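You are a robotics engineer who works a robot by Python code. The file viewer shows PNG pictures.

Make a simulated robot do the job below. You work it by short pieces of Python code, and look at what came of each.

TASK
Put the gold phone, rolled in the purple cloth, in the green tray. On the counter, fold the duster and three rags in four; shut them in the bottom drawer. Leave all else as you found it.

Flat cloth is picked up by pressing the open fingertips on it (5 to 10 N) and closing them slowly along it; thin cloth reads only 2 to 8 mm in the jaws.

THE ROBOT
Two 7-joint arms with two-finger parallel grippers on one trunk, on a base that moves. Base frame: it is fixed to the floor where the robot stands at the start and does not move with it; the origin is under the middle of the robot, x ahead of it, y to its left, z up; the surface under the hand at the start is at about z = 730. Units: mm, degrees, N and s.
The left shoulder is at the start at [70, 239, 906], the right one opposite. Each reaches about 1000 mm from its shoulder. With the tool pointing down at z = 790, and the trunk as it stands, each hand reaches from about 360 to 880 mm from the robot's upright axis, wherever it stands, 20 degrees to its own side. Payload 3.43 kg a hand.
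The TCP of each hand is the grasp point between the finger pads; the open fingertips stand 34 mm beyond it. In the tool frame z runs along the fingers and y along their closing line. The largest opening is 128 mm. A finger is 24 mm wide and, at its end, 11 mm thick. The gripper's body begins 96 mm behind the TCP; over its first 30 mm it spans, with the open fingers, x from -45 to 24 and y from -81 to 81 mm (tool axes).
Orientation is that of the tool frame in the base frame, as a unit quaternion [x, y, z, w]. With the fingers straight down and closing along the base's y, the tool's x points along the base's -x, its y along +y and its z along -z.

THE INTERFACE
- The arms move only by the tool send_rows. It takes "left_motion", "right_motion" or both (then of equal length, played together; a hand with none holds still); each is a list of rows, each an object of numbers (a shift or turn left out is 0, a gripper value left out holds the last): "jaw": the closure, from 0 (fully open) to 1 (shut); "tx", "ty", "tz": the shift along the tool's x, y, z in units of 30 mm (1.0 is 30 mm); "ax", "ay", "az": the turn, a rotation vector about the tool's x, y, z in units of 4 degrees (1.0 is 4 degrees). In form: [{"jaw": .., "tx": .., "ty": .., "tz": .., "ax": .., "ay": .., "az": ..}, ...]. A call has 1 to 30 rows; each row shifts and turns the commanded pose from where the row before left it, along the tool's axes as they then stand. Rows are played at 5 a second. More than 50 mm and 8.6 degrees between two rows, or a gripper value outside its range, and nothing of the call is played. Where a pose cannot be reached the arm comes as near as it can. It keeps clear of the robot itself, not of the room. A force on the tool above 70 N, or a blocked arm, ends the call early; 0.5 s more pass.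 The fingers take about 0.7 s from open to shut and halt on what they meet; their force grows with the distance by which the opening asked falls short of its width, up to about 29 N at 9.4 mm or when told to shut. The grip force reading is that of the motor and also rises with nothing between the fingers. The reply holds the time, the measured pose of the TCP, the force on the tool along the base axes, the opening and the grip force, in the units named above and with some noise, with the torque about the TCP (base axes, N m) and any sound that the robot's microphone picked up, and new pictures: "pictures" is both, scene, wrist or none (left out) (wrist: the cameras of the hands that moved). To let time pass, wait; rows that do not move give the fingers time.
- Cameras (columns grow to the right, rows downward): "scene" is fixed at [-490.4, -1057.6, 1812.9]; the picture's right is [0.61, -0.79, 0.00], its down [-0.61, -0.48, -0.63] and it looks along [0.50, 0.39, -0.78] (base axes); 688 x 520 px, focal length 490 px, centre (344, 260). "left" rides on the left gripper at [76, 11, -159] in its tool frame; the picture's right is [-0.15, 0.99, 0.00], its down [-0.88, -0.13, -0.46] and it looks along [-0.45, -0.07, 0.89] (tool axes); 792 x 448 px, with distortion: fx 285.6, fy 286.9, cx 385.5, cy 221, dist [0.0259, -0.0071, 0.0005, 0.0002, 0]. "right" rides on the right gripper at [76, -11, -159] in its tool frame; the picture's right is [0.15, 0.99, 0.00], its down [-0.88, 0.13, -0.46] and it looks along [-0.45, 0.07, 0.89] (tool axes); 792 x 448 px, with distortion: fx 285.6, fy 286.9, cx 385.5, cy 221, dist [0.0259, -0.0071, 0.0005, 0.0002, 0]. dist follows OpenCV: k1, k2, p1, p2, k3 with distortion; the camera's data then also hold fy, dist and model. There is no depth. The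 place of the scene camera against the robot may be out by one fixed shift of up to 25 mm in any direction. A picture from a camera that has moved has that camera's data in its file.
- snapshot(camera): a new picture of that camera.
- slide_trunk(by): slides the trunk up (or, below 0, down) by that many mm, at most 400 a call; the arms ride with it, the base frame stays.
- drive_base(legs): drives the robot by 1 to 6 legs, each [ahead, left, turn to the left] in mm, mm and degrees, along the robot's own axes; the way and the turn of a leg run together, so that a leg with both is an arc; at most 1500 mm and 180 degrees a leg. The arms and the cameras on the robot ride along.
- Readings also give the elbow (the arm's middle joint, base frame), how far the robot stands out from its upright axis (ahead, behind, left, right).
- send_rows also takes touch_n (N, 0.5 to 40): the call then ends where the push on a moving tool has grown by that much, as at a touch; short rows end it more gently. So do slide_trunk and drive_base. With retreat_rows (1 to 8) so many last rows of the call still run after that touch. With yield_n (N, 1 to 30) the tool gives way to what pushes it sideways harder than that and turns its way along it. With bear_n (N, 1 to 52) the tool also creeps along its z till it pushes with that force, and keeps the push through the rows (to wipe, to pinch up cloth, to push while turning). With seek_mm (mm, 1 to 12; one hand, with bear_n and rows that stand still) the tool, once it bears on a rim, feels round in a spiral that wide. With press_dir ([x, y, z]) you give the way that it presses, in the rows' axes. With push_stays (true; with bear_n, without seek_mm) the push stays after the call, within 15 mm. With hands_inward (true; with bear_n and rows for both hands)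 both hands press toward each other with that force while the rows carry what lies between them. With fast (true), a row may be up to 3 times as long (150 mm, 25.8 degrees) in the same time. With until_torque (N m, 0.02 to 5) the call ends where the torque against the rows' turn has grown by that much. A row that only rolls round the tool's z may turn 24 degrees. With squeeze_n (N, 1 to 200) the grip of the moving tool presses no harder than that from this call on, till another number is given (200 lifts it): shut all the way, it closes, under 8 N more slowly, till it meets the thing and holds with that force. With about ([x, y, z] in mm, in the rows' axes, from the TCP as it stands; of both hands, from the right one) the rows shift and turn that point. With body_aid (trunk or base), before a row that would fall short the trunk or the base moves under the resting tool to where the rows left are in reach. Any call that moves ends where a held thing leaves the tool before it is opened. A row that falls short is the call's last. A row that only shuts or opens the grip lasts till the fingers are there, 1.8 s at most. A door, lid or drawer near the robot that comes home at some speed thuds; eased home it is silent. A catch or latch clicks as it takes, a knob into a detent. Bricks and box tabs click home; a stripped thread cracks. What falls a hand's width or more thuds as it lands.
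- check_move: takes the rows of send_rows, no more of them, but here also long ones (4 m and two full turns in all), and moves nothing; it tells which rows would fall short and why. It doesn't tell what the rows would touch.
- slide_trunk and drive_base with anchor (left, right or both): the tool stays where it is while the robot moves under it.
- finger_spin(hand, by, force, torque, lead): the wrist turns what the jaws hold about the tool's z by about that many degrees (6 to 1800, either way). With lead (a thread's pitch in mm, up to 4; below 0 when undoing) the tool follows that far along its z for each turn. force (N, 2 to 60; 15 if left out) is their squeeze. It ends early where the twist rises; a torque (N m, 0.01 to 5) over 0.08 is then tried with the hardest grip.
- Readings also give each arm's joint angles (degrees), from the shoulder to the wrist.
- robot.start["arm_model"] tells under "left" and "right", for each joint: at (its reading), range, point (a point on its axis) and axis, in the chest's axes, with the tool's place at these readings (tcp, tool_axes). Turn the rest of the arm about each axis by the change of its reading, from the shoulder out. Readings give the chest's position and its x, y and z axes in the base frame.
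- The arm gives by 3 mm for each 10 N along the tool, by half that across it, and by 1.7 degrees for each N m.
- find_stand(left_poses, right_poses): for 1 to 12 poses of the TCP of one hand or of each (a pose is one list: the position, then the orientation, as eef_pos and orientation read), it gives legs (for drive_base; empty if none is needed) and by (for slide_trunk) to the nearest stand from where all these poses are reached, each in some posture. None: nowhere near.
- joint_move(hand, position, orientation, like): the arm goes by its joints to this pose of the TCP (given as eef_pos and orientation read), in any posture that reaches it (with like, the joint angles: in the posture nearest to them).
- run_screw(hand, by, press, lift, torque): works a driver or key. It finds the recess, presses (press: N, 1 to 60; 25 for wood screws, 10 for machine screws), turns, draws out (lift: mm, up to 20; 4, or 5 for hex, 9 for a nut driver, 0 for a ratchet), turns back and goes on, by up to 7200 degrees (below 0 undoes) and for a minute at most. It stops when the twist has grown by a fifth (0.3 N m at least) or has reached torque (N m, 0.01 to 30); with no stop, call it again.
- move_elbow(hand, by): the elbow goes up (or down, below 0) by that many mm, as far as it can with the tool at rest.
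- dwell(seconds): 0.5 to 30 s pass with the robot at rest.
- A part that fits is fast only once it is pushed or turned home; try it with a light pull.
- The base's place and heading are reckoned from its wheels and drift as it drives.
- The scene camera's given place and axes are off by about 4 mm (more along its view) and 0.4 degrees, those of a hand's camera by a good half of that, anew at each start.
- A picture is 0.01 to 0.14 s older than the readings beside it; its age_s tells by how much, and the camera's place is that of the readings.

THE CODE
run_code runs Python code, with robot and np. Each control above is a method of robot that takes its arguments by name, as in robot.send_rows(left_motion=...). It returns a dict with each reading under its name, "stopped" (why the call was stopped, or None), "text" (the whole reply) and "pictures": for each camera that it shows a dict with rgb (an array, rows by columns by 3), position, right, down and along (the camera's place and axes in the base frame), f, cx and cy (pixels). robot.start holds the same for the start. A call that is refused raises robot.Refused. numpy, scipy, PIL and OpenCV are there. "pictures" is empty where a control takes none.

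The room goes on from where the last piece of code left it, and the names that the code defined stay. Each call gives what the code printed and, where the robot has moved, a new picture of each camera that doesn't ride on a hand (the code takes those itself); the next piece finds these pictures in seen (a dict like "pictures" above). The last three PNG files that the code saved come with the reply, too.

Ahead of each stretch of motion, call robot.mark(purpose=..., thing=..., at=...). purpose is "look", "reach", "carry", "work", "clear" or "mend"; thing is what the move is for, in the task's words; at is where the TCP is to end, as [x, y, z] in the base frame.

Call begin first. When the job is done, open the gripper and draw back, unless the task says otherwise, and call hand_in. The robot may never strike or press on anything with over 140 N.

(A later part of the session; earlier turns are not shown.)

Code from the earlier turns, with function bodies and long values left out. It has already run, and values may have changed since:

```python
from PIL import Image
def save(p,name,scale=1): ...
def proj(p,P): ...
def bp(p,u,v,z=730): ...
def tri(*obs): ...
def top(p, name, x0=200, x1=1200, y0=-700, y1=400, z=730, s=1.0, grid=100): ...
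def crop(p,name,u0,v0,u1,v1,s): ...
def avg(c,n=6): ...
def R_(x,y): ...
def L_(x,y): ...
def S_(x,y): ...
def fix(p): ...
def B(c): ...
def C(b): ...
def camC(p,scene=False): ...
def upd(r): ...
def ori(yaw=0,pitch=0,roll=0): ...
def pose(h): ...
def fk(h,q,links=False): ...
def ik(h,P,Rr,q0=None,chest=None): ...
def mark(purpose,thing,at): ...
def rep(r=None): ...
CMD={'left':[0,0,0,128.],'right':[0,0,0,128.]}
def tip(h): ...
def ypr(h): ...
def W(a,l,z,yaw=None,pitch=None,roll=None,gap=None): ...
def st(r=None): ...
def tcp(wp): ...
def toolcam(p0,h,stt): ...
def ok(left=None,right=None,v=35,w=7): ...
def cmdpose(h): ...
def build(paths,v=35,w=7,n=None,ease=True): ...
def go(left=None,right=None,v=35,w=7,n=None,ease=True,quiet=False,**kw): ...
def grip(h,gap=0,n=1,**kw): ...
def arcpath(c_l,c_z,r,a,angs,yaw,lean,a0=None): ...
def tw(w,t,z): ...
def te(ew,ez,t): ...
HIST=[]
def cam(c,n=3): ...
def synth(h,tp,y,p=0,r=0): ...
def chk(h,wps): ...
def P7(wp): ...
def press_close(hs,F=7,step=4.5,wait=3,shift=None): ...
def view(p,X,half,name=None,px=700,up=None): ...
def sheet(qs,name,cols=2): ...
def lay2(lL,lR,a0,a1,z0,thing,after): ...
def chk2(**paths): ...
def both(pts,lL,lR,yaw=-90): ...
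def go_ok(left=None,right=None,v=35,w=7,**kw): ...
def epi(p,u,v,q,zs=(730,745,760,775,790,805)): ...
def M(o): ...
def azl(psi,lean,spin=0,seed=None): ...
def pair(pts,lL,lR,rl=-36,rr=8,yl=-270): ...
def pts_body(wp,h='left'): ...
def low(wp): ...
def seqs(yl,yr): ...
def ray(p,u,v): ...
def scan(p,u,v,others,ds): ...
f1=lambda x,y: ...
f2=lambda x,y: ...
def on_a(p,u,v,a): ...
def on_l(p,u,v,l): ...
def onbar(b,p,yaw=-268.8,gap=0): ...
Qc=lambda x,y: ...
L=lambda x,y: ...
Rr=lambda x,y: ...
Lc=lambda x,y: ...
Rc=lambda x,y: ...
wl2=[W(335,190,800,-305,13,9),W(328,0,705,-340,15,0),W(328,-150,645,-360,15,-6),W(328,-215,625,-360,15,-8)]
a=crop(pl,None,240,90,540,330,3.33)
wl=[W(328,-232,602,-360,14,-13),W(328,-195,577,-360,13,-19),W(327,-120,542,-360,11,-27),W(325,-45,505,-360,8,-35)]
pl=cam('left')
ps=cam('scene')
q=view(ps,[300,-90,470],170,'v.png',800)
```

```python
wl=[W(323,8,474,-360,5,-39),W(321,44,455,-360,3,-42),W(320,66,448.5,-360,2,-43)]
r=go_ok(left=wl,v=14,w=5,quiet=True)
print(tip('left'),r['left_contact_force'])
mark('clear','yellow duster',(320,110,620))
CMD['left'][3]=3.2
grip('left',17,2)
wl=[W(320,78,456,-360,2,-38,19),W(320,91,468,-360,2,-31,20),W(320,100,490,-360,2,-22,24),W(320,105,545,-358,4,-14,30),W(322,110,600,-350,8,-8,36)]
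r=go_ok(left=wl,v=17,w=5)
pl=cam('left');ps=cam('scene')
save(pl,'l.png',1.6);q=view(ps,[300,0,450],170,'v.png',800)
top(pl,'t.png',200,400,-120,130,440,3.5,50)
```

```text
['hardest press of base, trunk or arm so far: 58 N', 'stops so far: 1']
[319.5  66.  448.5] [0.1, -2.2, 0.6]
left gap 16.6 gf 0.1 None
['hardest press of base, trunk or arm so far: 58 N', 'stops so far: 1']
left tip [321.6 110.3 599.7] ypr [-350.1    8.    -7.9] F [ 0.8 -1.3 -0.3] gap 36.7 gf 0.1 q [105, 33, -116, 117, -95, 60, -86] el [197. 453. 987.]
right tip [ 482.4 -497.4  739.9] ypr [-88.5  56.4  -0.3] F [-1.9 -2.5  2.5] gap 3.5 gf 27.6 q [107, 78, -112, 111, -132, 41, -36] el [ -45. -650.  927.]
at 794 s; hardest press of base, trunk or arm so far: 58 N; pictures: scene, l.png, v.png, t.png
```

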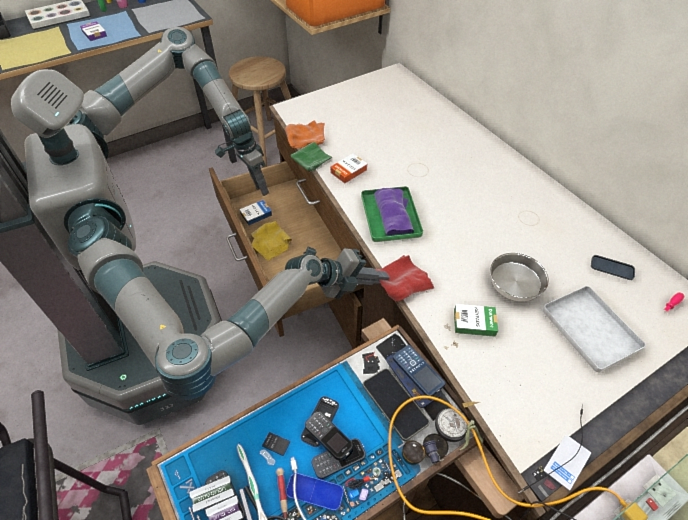

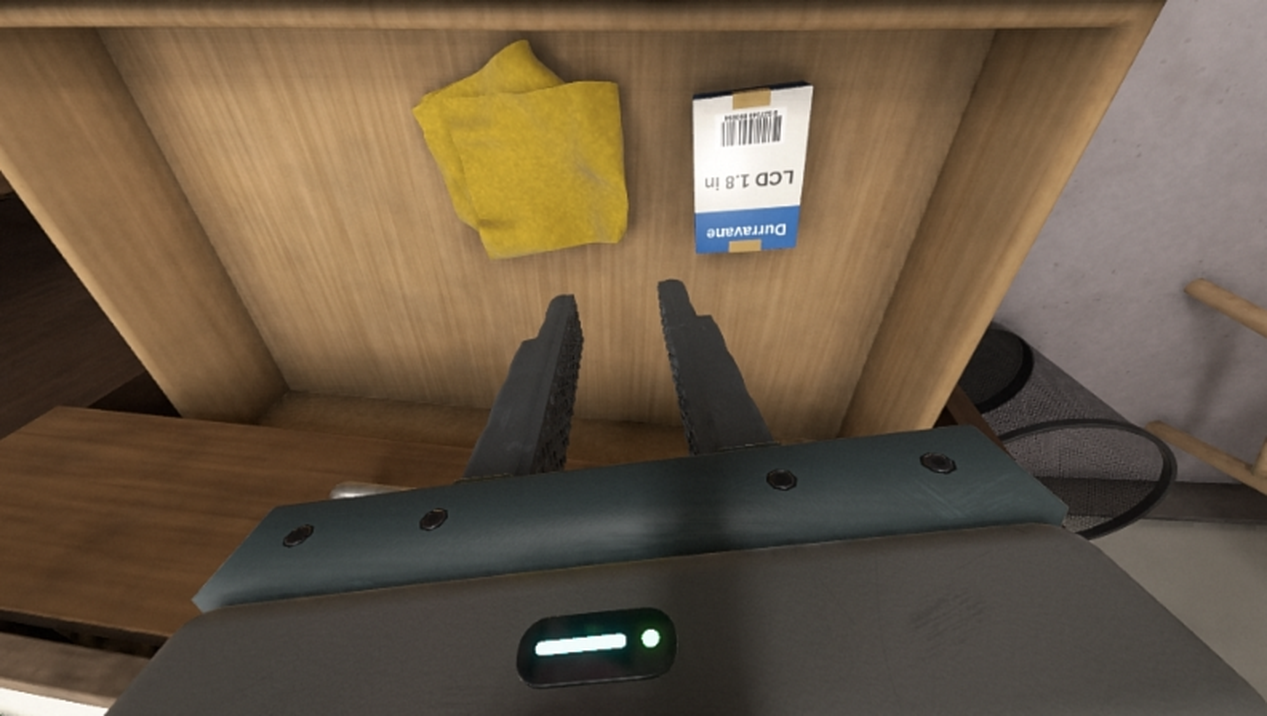

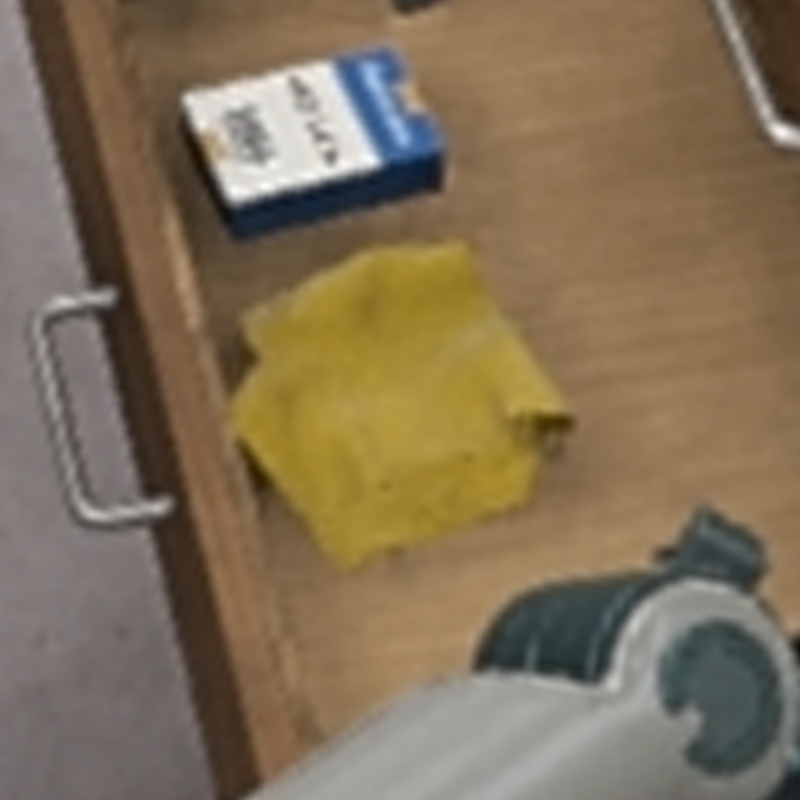

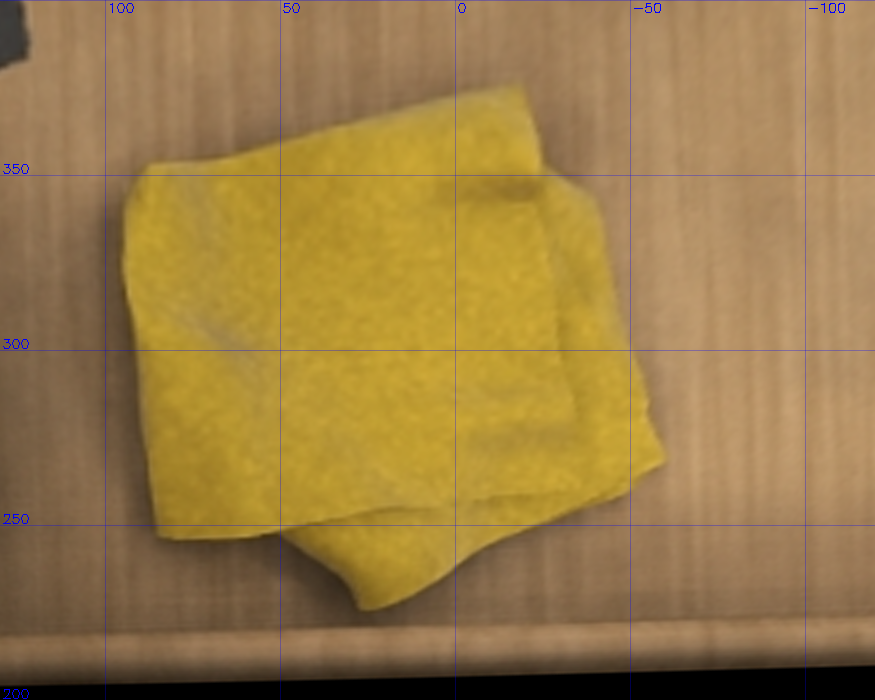

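```python
wr=[W(468,-497,785,-89,43,3),W(435,-497,845,-90,24,9),W(378,-480,865,-98,9,14),W(345,-430,790,-135,13,9),W(335,-370,680,-172,15,0),W(333,-350,615,-180,15,-5)]
wr2=[W(333,-320,592,-180,14,-14),W(332,-278,577,-180,12,-24),W(330,-228,540,-180,9,-33),W(328,-186,497,-180,6,-39),W(327,-155,470,-180,4,-42),W(326,-132,455,-180,3,-43),W(326,-112,448.5,-180,2,-43)]
print(chk2(right=wr+wr2))
wl=[W(322,118,640,-340,12,-5,40),W(322,128,690,-322,19,-2,46),W(326,138,735,-302,29,0,52),W(342,146,765,-283,41,0,58),W(365,150,775,-272,51,0,62),W(385,150,772,-269,56,0,64)]
print(chk2(left=wl))
print(ok(left=wl,right=wr,v=24,w=6))
```

```text
right hand would fall short: row 12, 13 (row 12: the arm would meet the other arm; short by 14.0 mm and 1.0 degrees; the last pose is in reach with the trunk moved by 100.0 mm; with body_aid the robot looks for a place from which the rows are in reach)
every row is in reach
True
at 794 s; hardest press of base, trunk or arm so far: 58 N; pictures: scene
```

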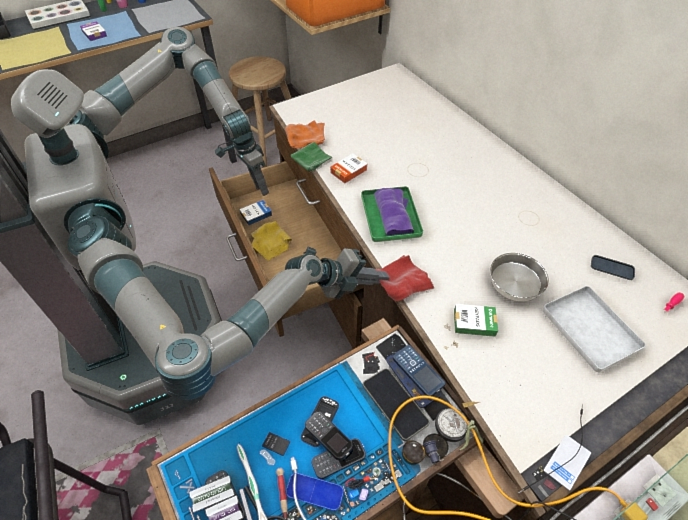

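```python
wl=[W(322,120,640,-340,12,-5,40),W(322,138,690,-322,19,-2,46),W(326,158,735,-302,29,0,52),W(342,176,765,-283,41,0,58),W(365,184,775,-272,51,0,62),W(385,186,772,-269,56,0,64)]
mark('carry','red rag',(325,-89,473))
r=go_ok(left=wl,right=wr,v=25,w=6)
print(chk2(right=wr2))
pl=cam('left');pr=cam('right');ps=cam('scene')
save(pl,'l.png',1.6);save(pr,'r.png',1.6);q=view(ps,[310,-340,540],170,'v.png',800)
```

```text
['hardest press of base, trunk or arm so far: 58 N', 'stops so far: 1']
left tip [385.  186.5 771.9] ypr [-269.2   56.    -0.1] F [ 1.  -0.6  1. ] gap 64.7 gf 0.1 q [111, 43, -111, 141, -142, 84, 16] el [ 147.  513. 1015.]
right tip [ 330.4 -349.9  616.9] ypr [-179.9   14.9   -4.5] F [ 0.2 -0.8  0.7] gap 3.4 gf 27.6 q [112, 60, -123, 123, -104, 70, 64] el [  69. -591.  979.]
every row is in reach
at 801 s; hardest press of base, trunk or arm so far: 58 N; pictures: scene, l.png, r.png, v.png
```

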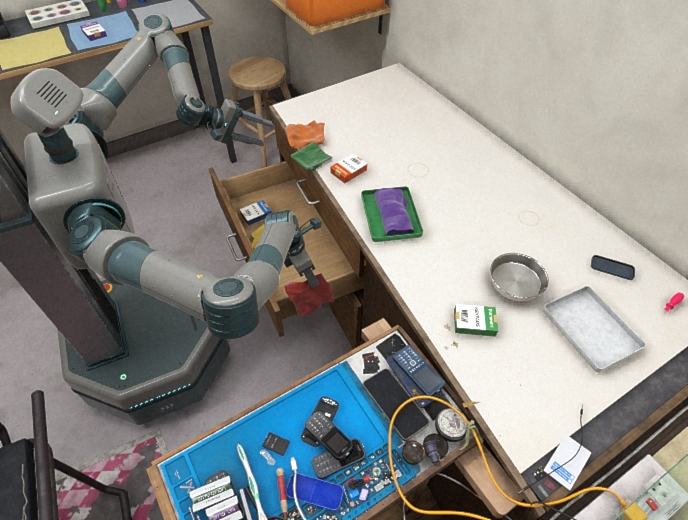

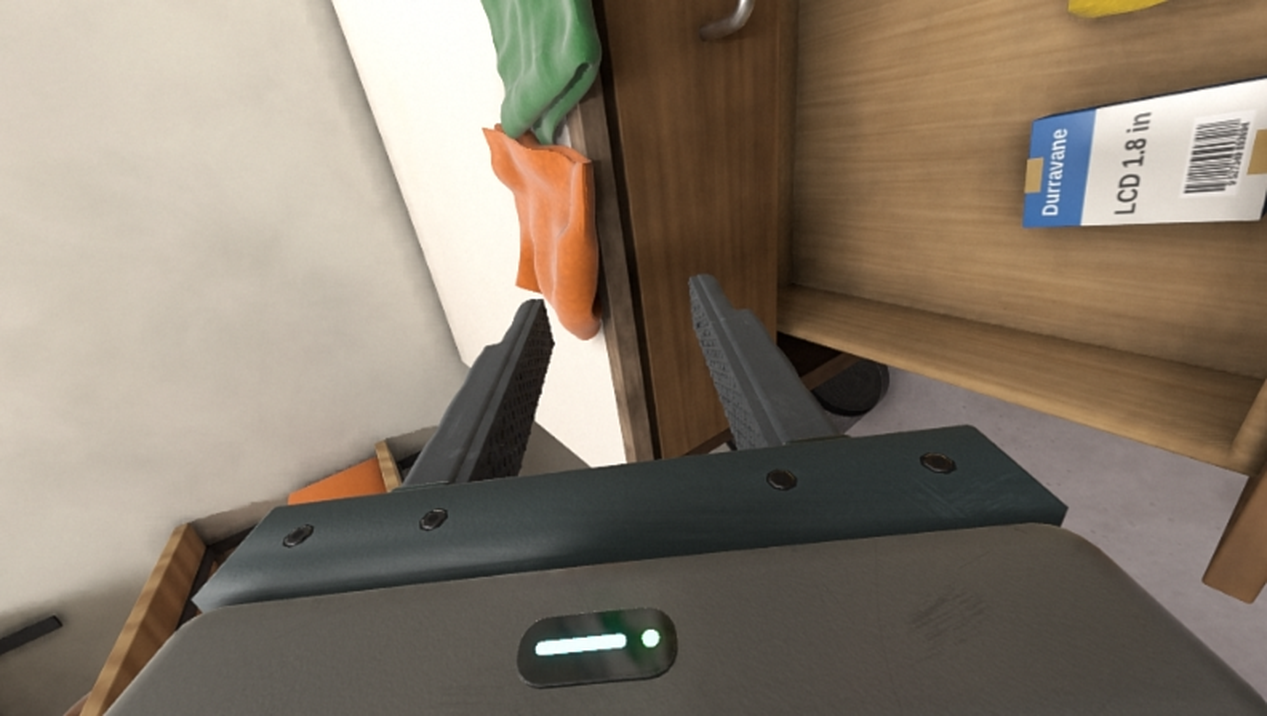

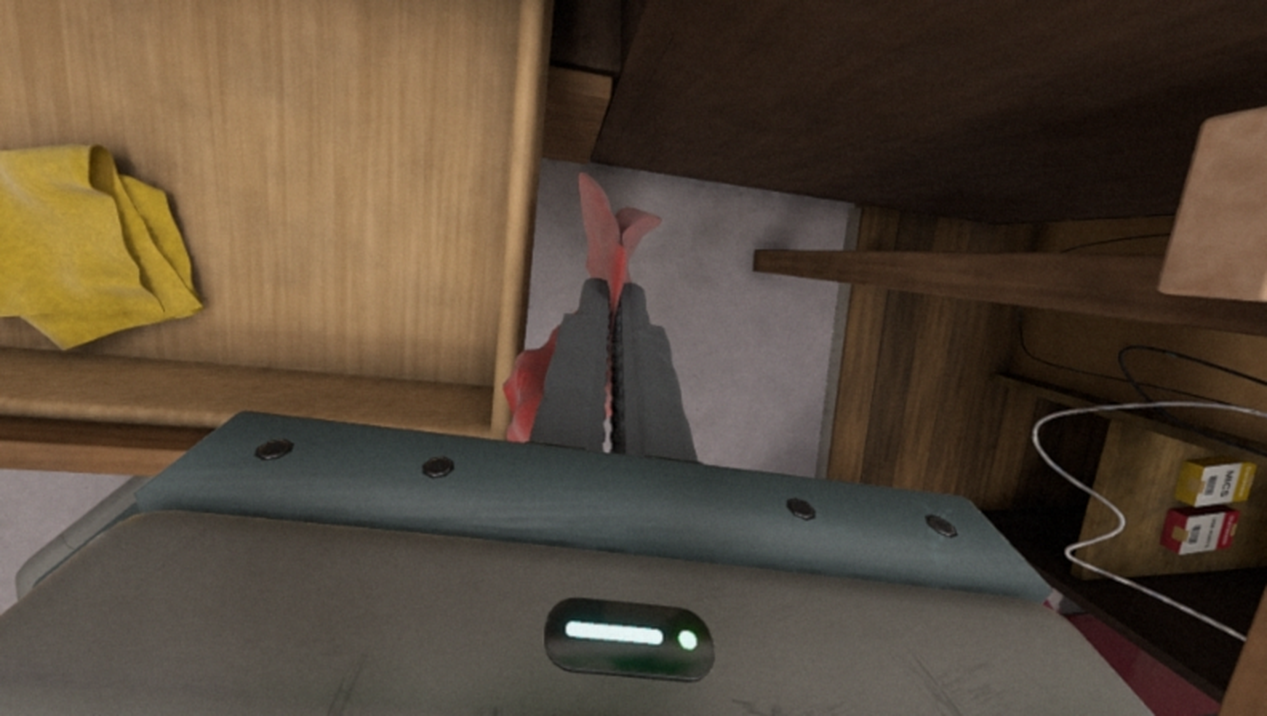

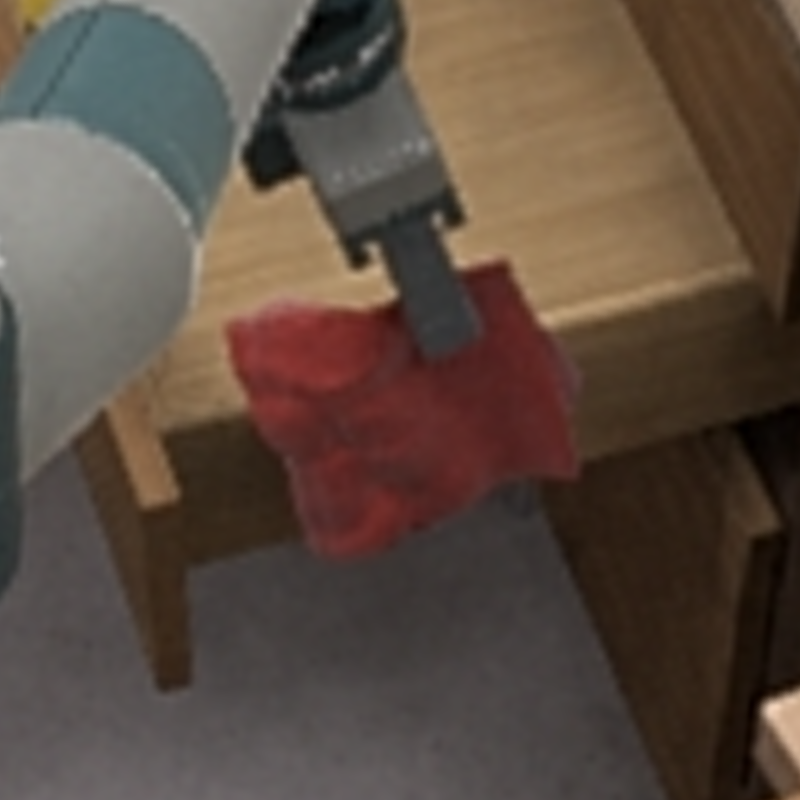

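```python
print(bp(pr,515/1.6,100/1.6,535),bp(pr,541/1.6,100/1.6,535),bp(pr,492/1.6,430/1.6,535),bp(pr,202/1.6,306/1.6,437))
wr2=[W(329,-320,593,-180,13,-14),W(327,-278,578,-180,10,-24),W(325,-228,541,-180,7,-33),W(323,-186,498,-180,4,-39)]
r=go_ok(right=wr2,v=16,w=5)
pr=cam('right');ps=cam('scene')
save(pr,'r.png',1.6);q=view(ps,[310,-220,500],170,'v.png',800)
```

```text
[ 427.  -291.4  535. ] [ 429.6 -305.4  535. ] [ 231.2 -295.5  535. ] [268.8 -64.6 437. ]
['hardest press of base, trunk or arm so far: 58 N', 'stops so far: 1']
left tip [385.  187.8 771.4] ypr [-269.1   56.    -0.2] F [ 1.6 -0.3  0.9] gap 64.7 gf 0.1 q [111, 43, -111, 141, -142, 84, 16] el [ 147.  514. 1014.]
right tip [ 323.6 -185.7  498. ] ypr [-180.     4.2  -39.2] F [0.7 0.1 0.8] gap 3.4 gf 27.5 q [93, 11, -127, 99, -98, 93, 89] el [ 264. -287.  910.]
at 806 s; hardest press of base, trunk or arm so far: 58 N; pictures: scene, r.png, v.png
```

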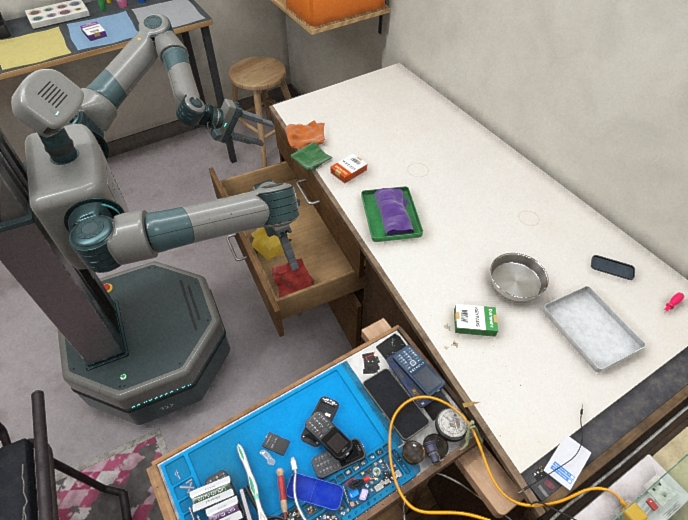

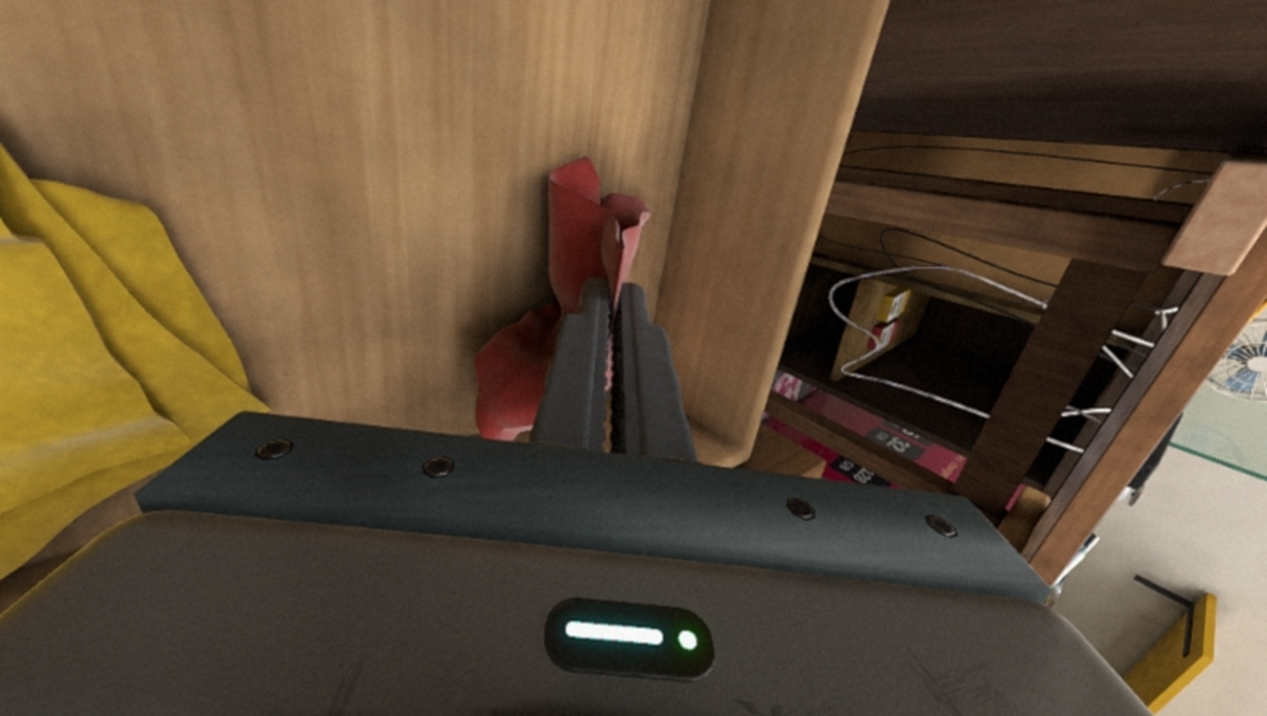

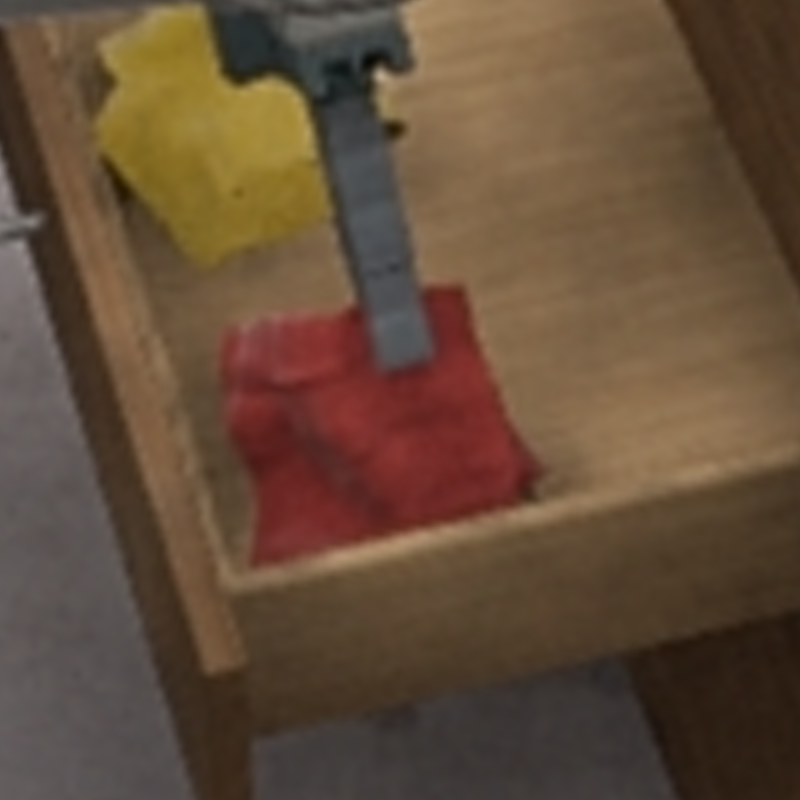

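```python
def body_pts(wp):
    R=ori(*wp[3:6]);pts=[]
    for x in np.linspace(-47,28,6):
        for y in np.linspace(-88,88,12):
            for z in np.linspace(-130,-200,5): pts.append((x,y,z))
    for x in np.linspace(55,102,4):
        for y in np.linspace(-35,35,4):
            for z in np.linspace(-180,-225,4): pts.append((x,y,z))
    for t in np.linspace(0,2*np.pi,12,endpoint=False):
        for z in np.linspace(-200,-320,7): pts.append((55*np.cos(t),55*np.sin(t),z))
    for z in np.linspace(-20,-130,8):
        for s in(-1,1):
            for x in(-12,12): pts.append((x,s*(8+14-0.2*z),z))
    return np.array(wp[:3],float)+R.apply(np.array(pts))
OBS={'panel':((193,213),(-365,368),(400,554)),'frontwall':((205,227),(-305,310),(420,535)),'rwall':((205,720),(-305,-290),(420,535)),'lwall':((205,720),(297,312),(420,535)),
 'topfront':((470,700),(-365,368),(556,712)),'counter':((462,1000),(-900,396),(712,731)),'handle':((435,475),(-56,76),(622,637)),'box':((241,348),(130,213),(434,460))}
def clear(wps,n=4):
    A=np.array([w[:6] for w in wps],float);best={}
    for i in range(len(A)-1):
        for t in np.linspace(0,1,n):
            P=body_pts(A[i]*(1-t)+A[i+1]*t)
            for k,b in OBS.items():
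                lo=np.array([x[0] for x in b]);hi=np.array([x[1] for x in b])
                d=np.linalg.norm(np.maximum(np.maximum(lo-P,P-hi),0),axis=1).min()
                if d<best.get(k,(1e9,))[0]: best[k]=(round(float(d)),round(i+t,2))
    return {k:v for k,v in best.items() if v[0]<70}
def AZ(a,l,z,psi,lean,spin=-90,gap=None):
    y=azl(psi,lean,spin);return W(a,l,z,*y,gap)
wr3=[AZ(324,-156,472,-88,41),AZ(332,-130,457,-80,42),AZ(354,-118,453,-60,41),AZ(382,-126,452,-38,38),AZ(408,-142,450,-17,36),AZ(424,-156,448,-2,35)]
wr4=[AZ(413,-156,456,-2,31,gap=19),AZ(402,-156,469,-2,25,gap=20),AZ(393,-156,492,-2,17,gap=24),AZ(370,-165,550,-2,14,gap=30),AZ(345,-190,620,-2,14,gap=36)]
print(np.round(np.array([w[:6] for w in wr3+wr4],float),1))
print(clear(wr3+wr4));print(chk2(right=wr3+wr4))
```

```text
[[ 324.  -156.   472.  -178.5    1.3  -41. ]
 [ 332.  -130.   457.  -172.5    6.7  -41.6]
 [ 354.  -118.   453.  -156.5   19.2  -37. ]
 [ 382.  -126.   452.  -134.8   29.   -25.7]
 [ 408.  -142.   450.  -110.7   34.2  -12. ]
 [ 424.  -156.   448.   -92.4   35.    -1.4]
 [ 413.  -156.   456.   -92.3   31.    -1.2]
 [ 402.  -156.   469.   -92.2   25.    -0.9]
 [ 393.  -156.   492.   -92.1   17.    -0.6]
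 [ 370.  -165.   550.   -92.1   14.    -0.5]
 [ 345.  -190.   620.   -92.1   14.    -0.5]]
{'panel': (0, np.float64(2.33)), 'frontwall': (0, np.float64(2.0)), 'topfront': (30, np.float64(8.0)), 'counter': (40, np.float64(9.0)), 'handle': (13, np.float64(0.0))}
every row is in reach
at 806 s; hardest press of base, trunk or arm so far: 58 N; pictures: scene
```

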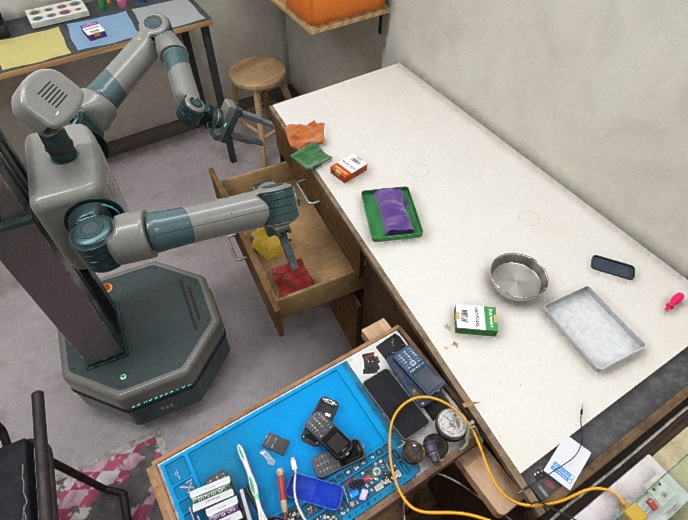

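```python
wr3=[AZ(326,-156,472,-84,38),AZ(346,-132,457,-72,35),AZ(378,-122,453,-55,32),AZ(406,-130,451,-36,31),AZ(424,-144,449,-17,31),AZ(432,-156,447,-2,33)]
wr4=[AZ(421,-156,455,-2,30,gap=19),AZ(409,-156,468,-2,25,gap=20),AZ(398,-156,492,-2,19,gap=24),AZ(370,-165,550,-2,16,gap=30),AZ(340,-190,620,-2,16,gap=36)]
cur=list(tip('right'))+list(ypr('right'))
print(clear([cur]+wr3));print(clear(wr3[-1:]+wr4));print(chk2(right=wr3+wr4))
```

```text
{'panel': (28, np.float64(3.33)), 'frontwall': (22, np.float64(2.67)), 'topfront': (30, np.float64(5.0)), 'counter': (54, np.float64(0.0)), 'handle': (11, np.float64(2.67))}
{'panel': (37, np.float64(0.0)), 'frontwall': (35, np.float64(0.0)), 'topfront': (30, np.float64(3.0)), 'counter': (43, np.float64(3.33)), 'handle': (67, np.float64(2.33))}
every row is in reach
at 806 s; hardest press of base, trunk or arm so far: 58 N; pictures: scene
```

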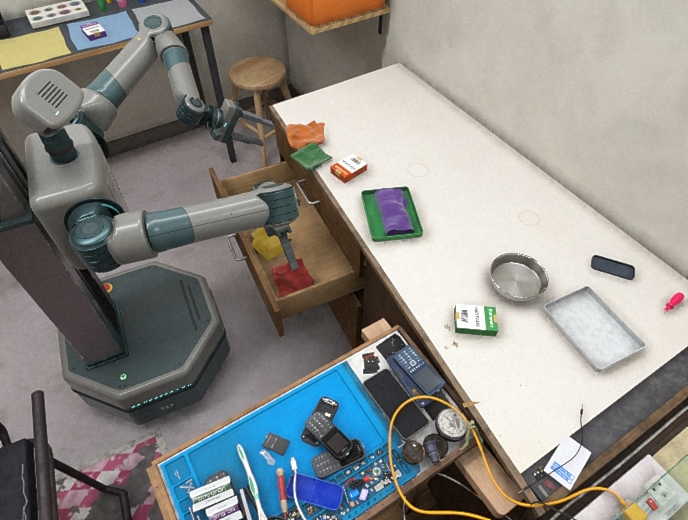

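```python
wr3=[AZ(325,-156,472,-84,38),AZ(343,-132,457,-71,35),AZ(373,-122,453,-54,32),AZ(403,-130,451,-36,31),AZ(424,-144,449,-17,31),AZ(432,-156,447,-2,33)]
print(clear([cur]+wr3))
mark('carry','red rag',(413,-155,476))
r=go_ok(right=wr3[:3],v=12,w=4)
pr=cam('right');ps=cam('scene')
save(pr,'r.png',1.6);q=view(ps,[340,-170,450],170,'v.png',800)
```

```text
{'panel': (22, np.float64(3.0)), 'frontwall': (17, np.float64(2.33)), 'topfront': (30, np.float64(5.0)), 'counter': (54, np.float64(0.0)), 'handle': (18, np.float64(2.67))}
['hardest press of base, trunk or arm so far: 58 N', 'stops so far: 1']
left tip [385.1 187.8 771.4] ypr [-269.1   56.    -0.2] F [ 0.9 -0.3  0.6] gap 64.7 gf 0.0 q [111, 43, -111, 141, -142, 84, 16] el [ 147.  513. 1014.]
right tip [ 372.9 -122.1  452.7] ypr [-148.5   17.8  -26.9] F [-0.2 -0.8  1.3] gap 3.4 gf 27.6 q [89, 10, -126, 99, -114, 82, 63] el [ 264. -278.  883.]
at 809 s; hardest press of base, trunk or arm so far: 58 N; pictures: scene, r.png, v.png
```

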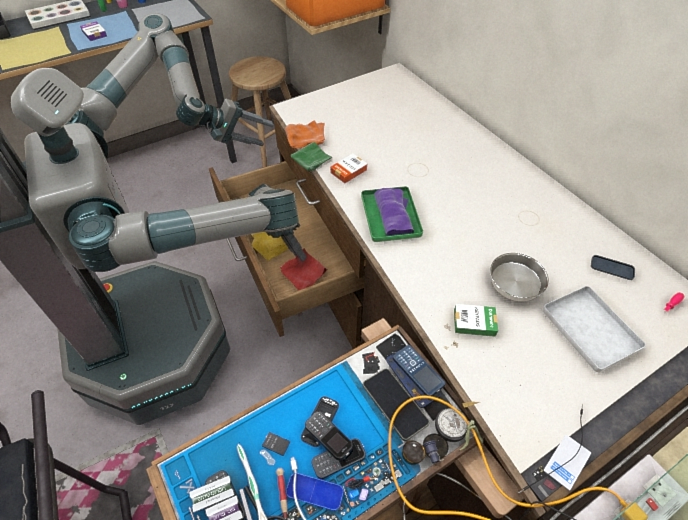

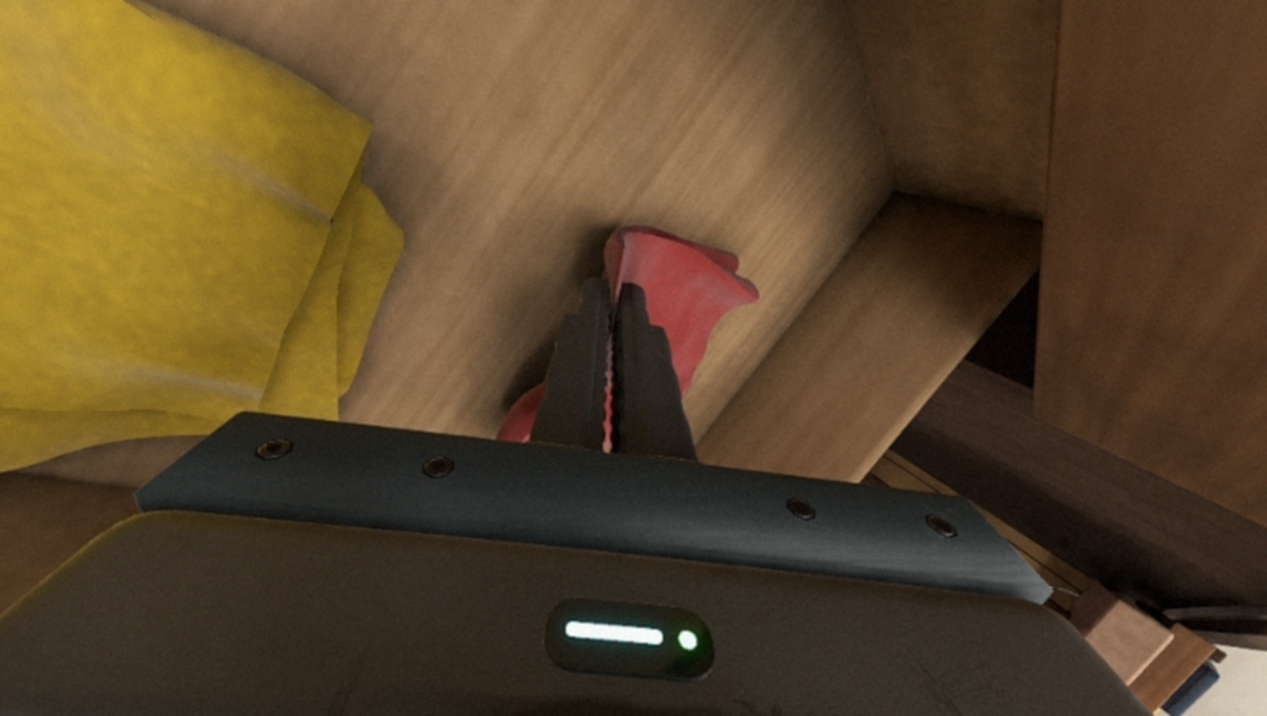

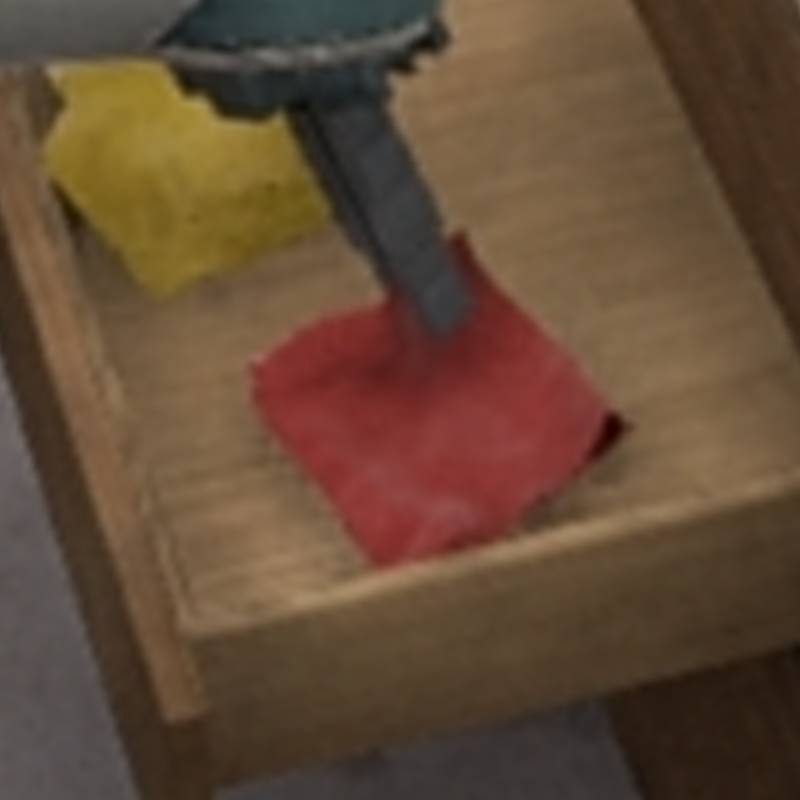

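```python
wr3=[AZ(402,-122,451,-36,31),AZ(422,-125,449,-16,31),AZ(432,-130,447,4,33)]
cur=list(tip('right'))+list(ypr('right'));print(clear([cur]+wr3))
r=go_ok(right=wr3,v=12,w=4)
pr=cam('right');ps=cam('scene')
save(pr,'r.png',1.6);q=view(ps,[420,-170,450],170,'v.png',800)
top(pr,'t.png',300,600,-310,-10,440,2.5,50)
```

```text
{'panel': (23, np.float64(0.0)), 'frontwall': (18, np.float64(0.0)), 'topfront': (32, np.float64(3.0)), 'handle': (17, np.float64(0.0))}
['hardest press of base, trunk or arm so far: 58 N', 'stops so far: 1']
left tip [384.9 187.3 771.3] ypr [-269.1   55.9   -0.1] F [0.7 0.2 0. ] gap 64.7 gf 0.0 q [111, 43, -111, 141, -141, 84, 16] el [ 146.  513. 1014.]
right tip [ 432.  -130.2  446.8] ypr [-85.2  33.    2.8] F [-1.1 -1.4  1.7] gap 3.4 gf 27.2 q [87, 29, -125, 108, -145, 58, 13] el [ 227. -414.  866.]
at 813 s; hardest press of base, trunk or arm so far: 58 N; pictures: scene, r.png, v.png, t.png
```

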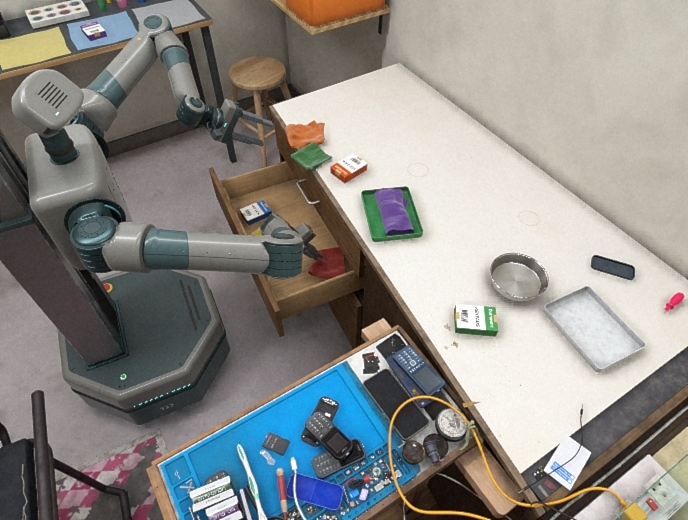

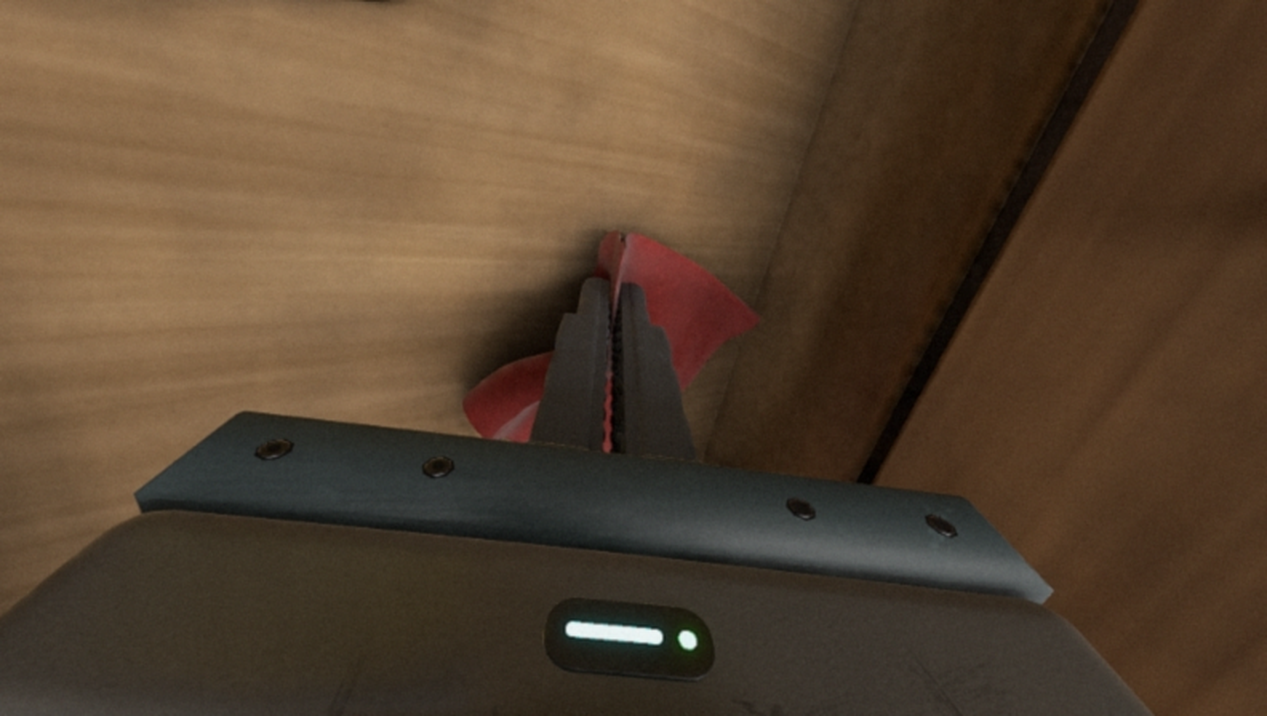

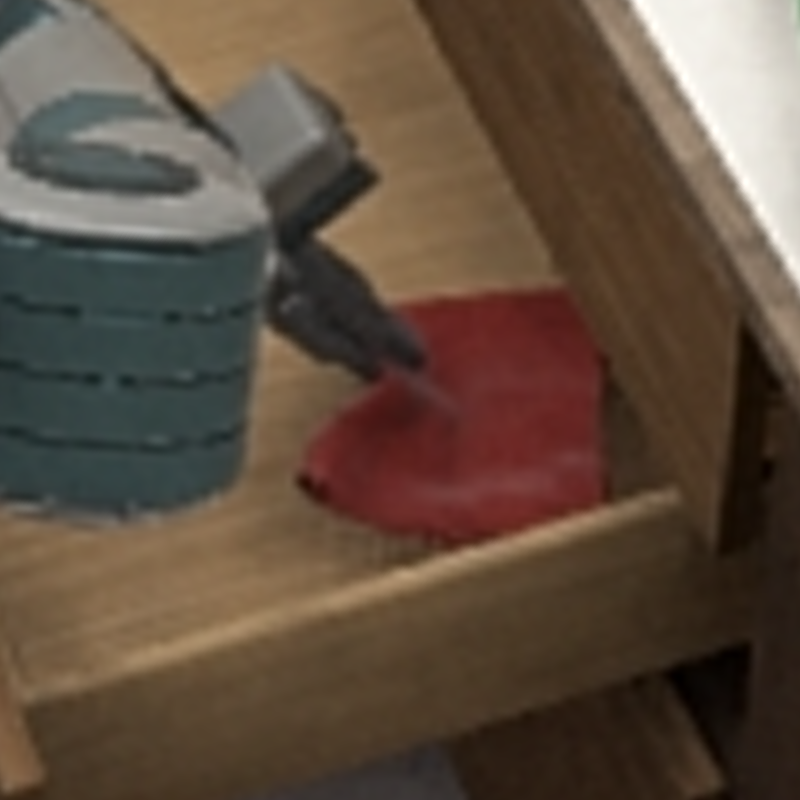

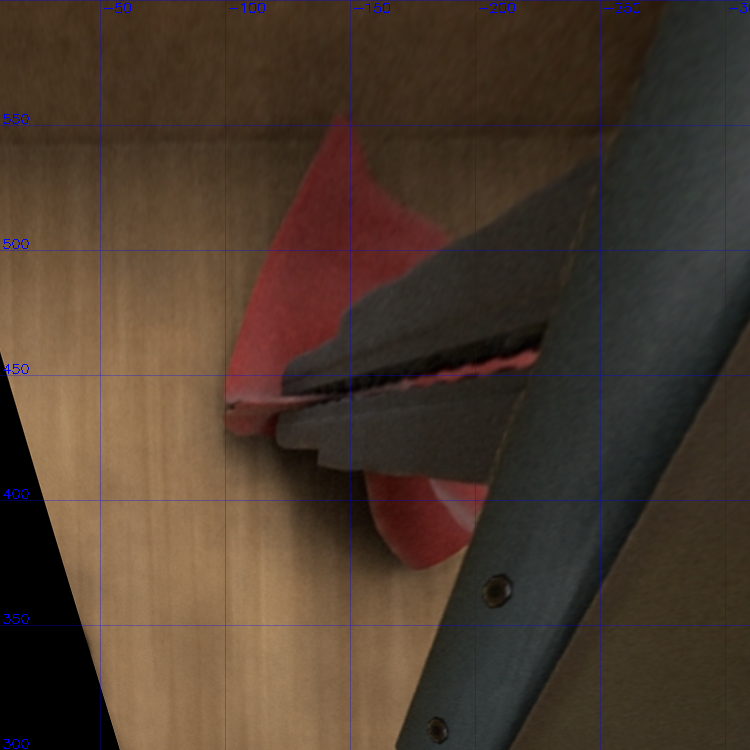

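```python
c=[]
for i,h in enumerate(HIST):
    if h['name']=='scene' or i<150: continue
    X=np.array([465,130,740.]);uv=proj(h,X);d=np.linalg.norm(X-h['position'])
    if 20<uv[0]<770 and 10<uv[1]<310 and d<560: c.append(i)
print([(i,HIST[i]['name'],np.round(HIST[i]['position']).tolist()) for i in c])
ims=[top(HIST[i],None,400,620,-40,260,730,2,25) for i in c[-24:]]
sel=c[-24:]
pick=[i for i in c if HIST[i]['position'][2]>950][:7]+c[-2:]
ims=[top(HIST[i],None,400,620,-40,260,730,2,25) for i in pick]
while len(ims)<9: ims.append(np.zeros_like(ims[0]))
Image.fromarray(np.vstack([np.hstack(ims[k:k+3]) for k in(0,3,6)])).save('v.png');print(pick)
a=view(pl,[470,130,745],130,'l.png',1000)
```

```text
[(152, 'right', [711.0, 181.0, 1043.0]), (154, 'left', [582.0, 458.0, 1073.0]), (155, 'left', [582.0, 458.0, 1073.0]), (156, 'right', [711.0, 181.0, 1043.0]), (157, 'right', [338.0, 208.0, 874.0]), (159, 'left', [582.0, 458.0, 1073.0]), (161, 'right', [515.0, 168.0, 1071.0]), (163, 'left', [582.0, 458.0, 1073.0]), (178, 'right', [596.0, -196.0, 1091.0]), (181, 'right', [596.0, -197.0, 1091.0]), (184, 'right', [596.0, -196.0, 1091.0]), (187, 'right', [708.0, -208.0, 1030.0]), (190, 'right', [750.0, -148.0, 1022.0]), (192, 'right', [767.0, -69.0, 970.0]), (194, 'right', [765.0, -62.0, 962.0]), (196, 'right', [768.0, -58.0, 963.0]), (197, 'left', [750.0, 179.0, 1212.0]), (198, 'right', [739.0, 43.0, 1205.0]), (201, 'right', [739.0, 43.0, 1205.0]), (204, 'right', [739.0, 44.0, 1205.0]), (212, 'left', [717.0, 281.0, 1005.0]), (215, 'left', [694.0, 138.0, 969.0]), (217, 'left', [690.0, 138.0, 925.0]), (268, 'left', [203.0, 3.0, 896.0]), (286, 'left', [220.0, 108.0, 871.0])]
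[152, 154, 155, 156, 159, 161, 163, 268, 286]
at 813 s; hardest press of base, trunk or arm so far: 58 N; pictures: v.png, l.png
```

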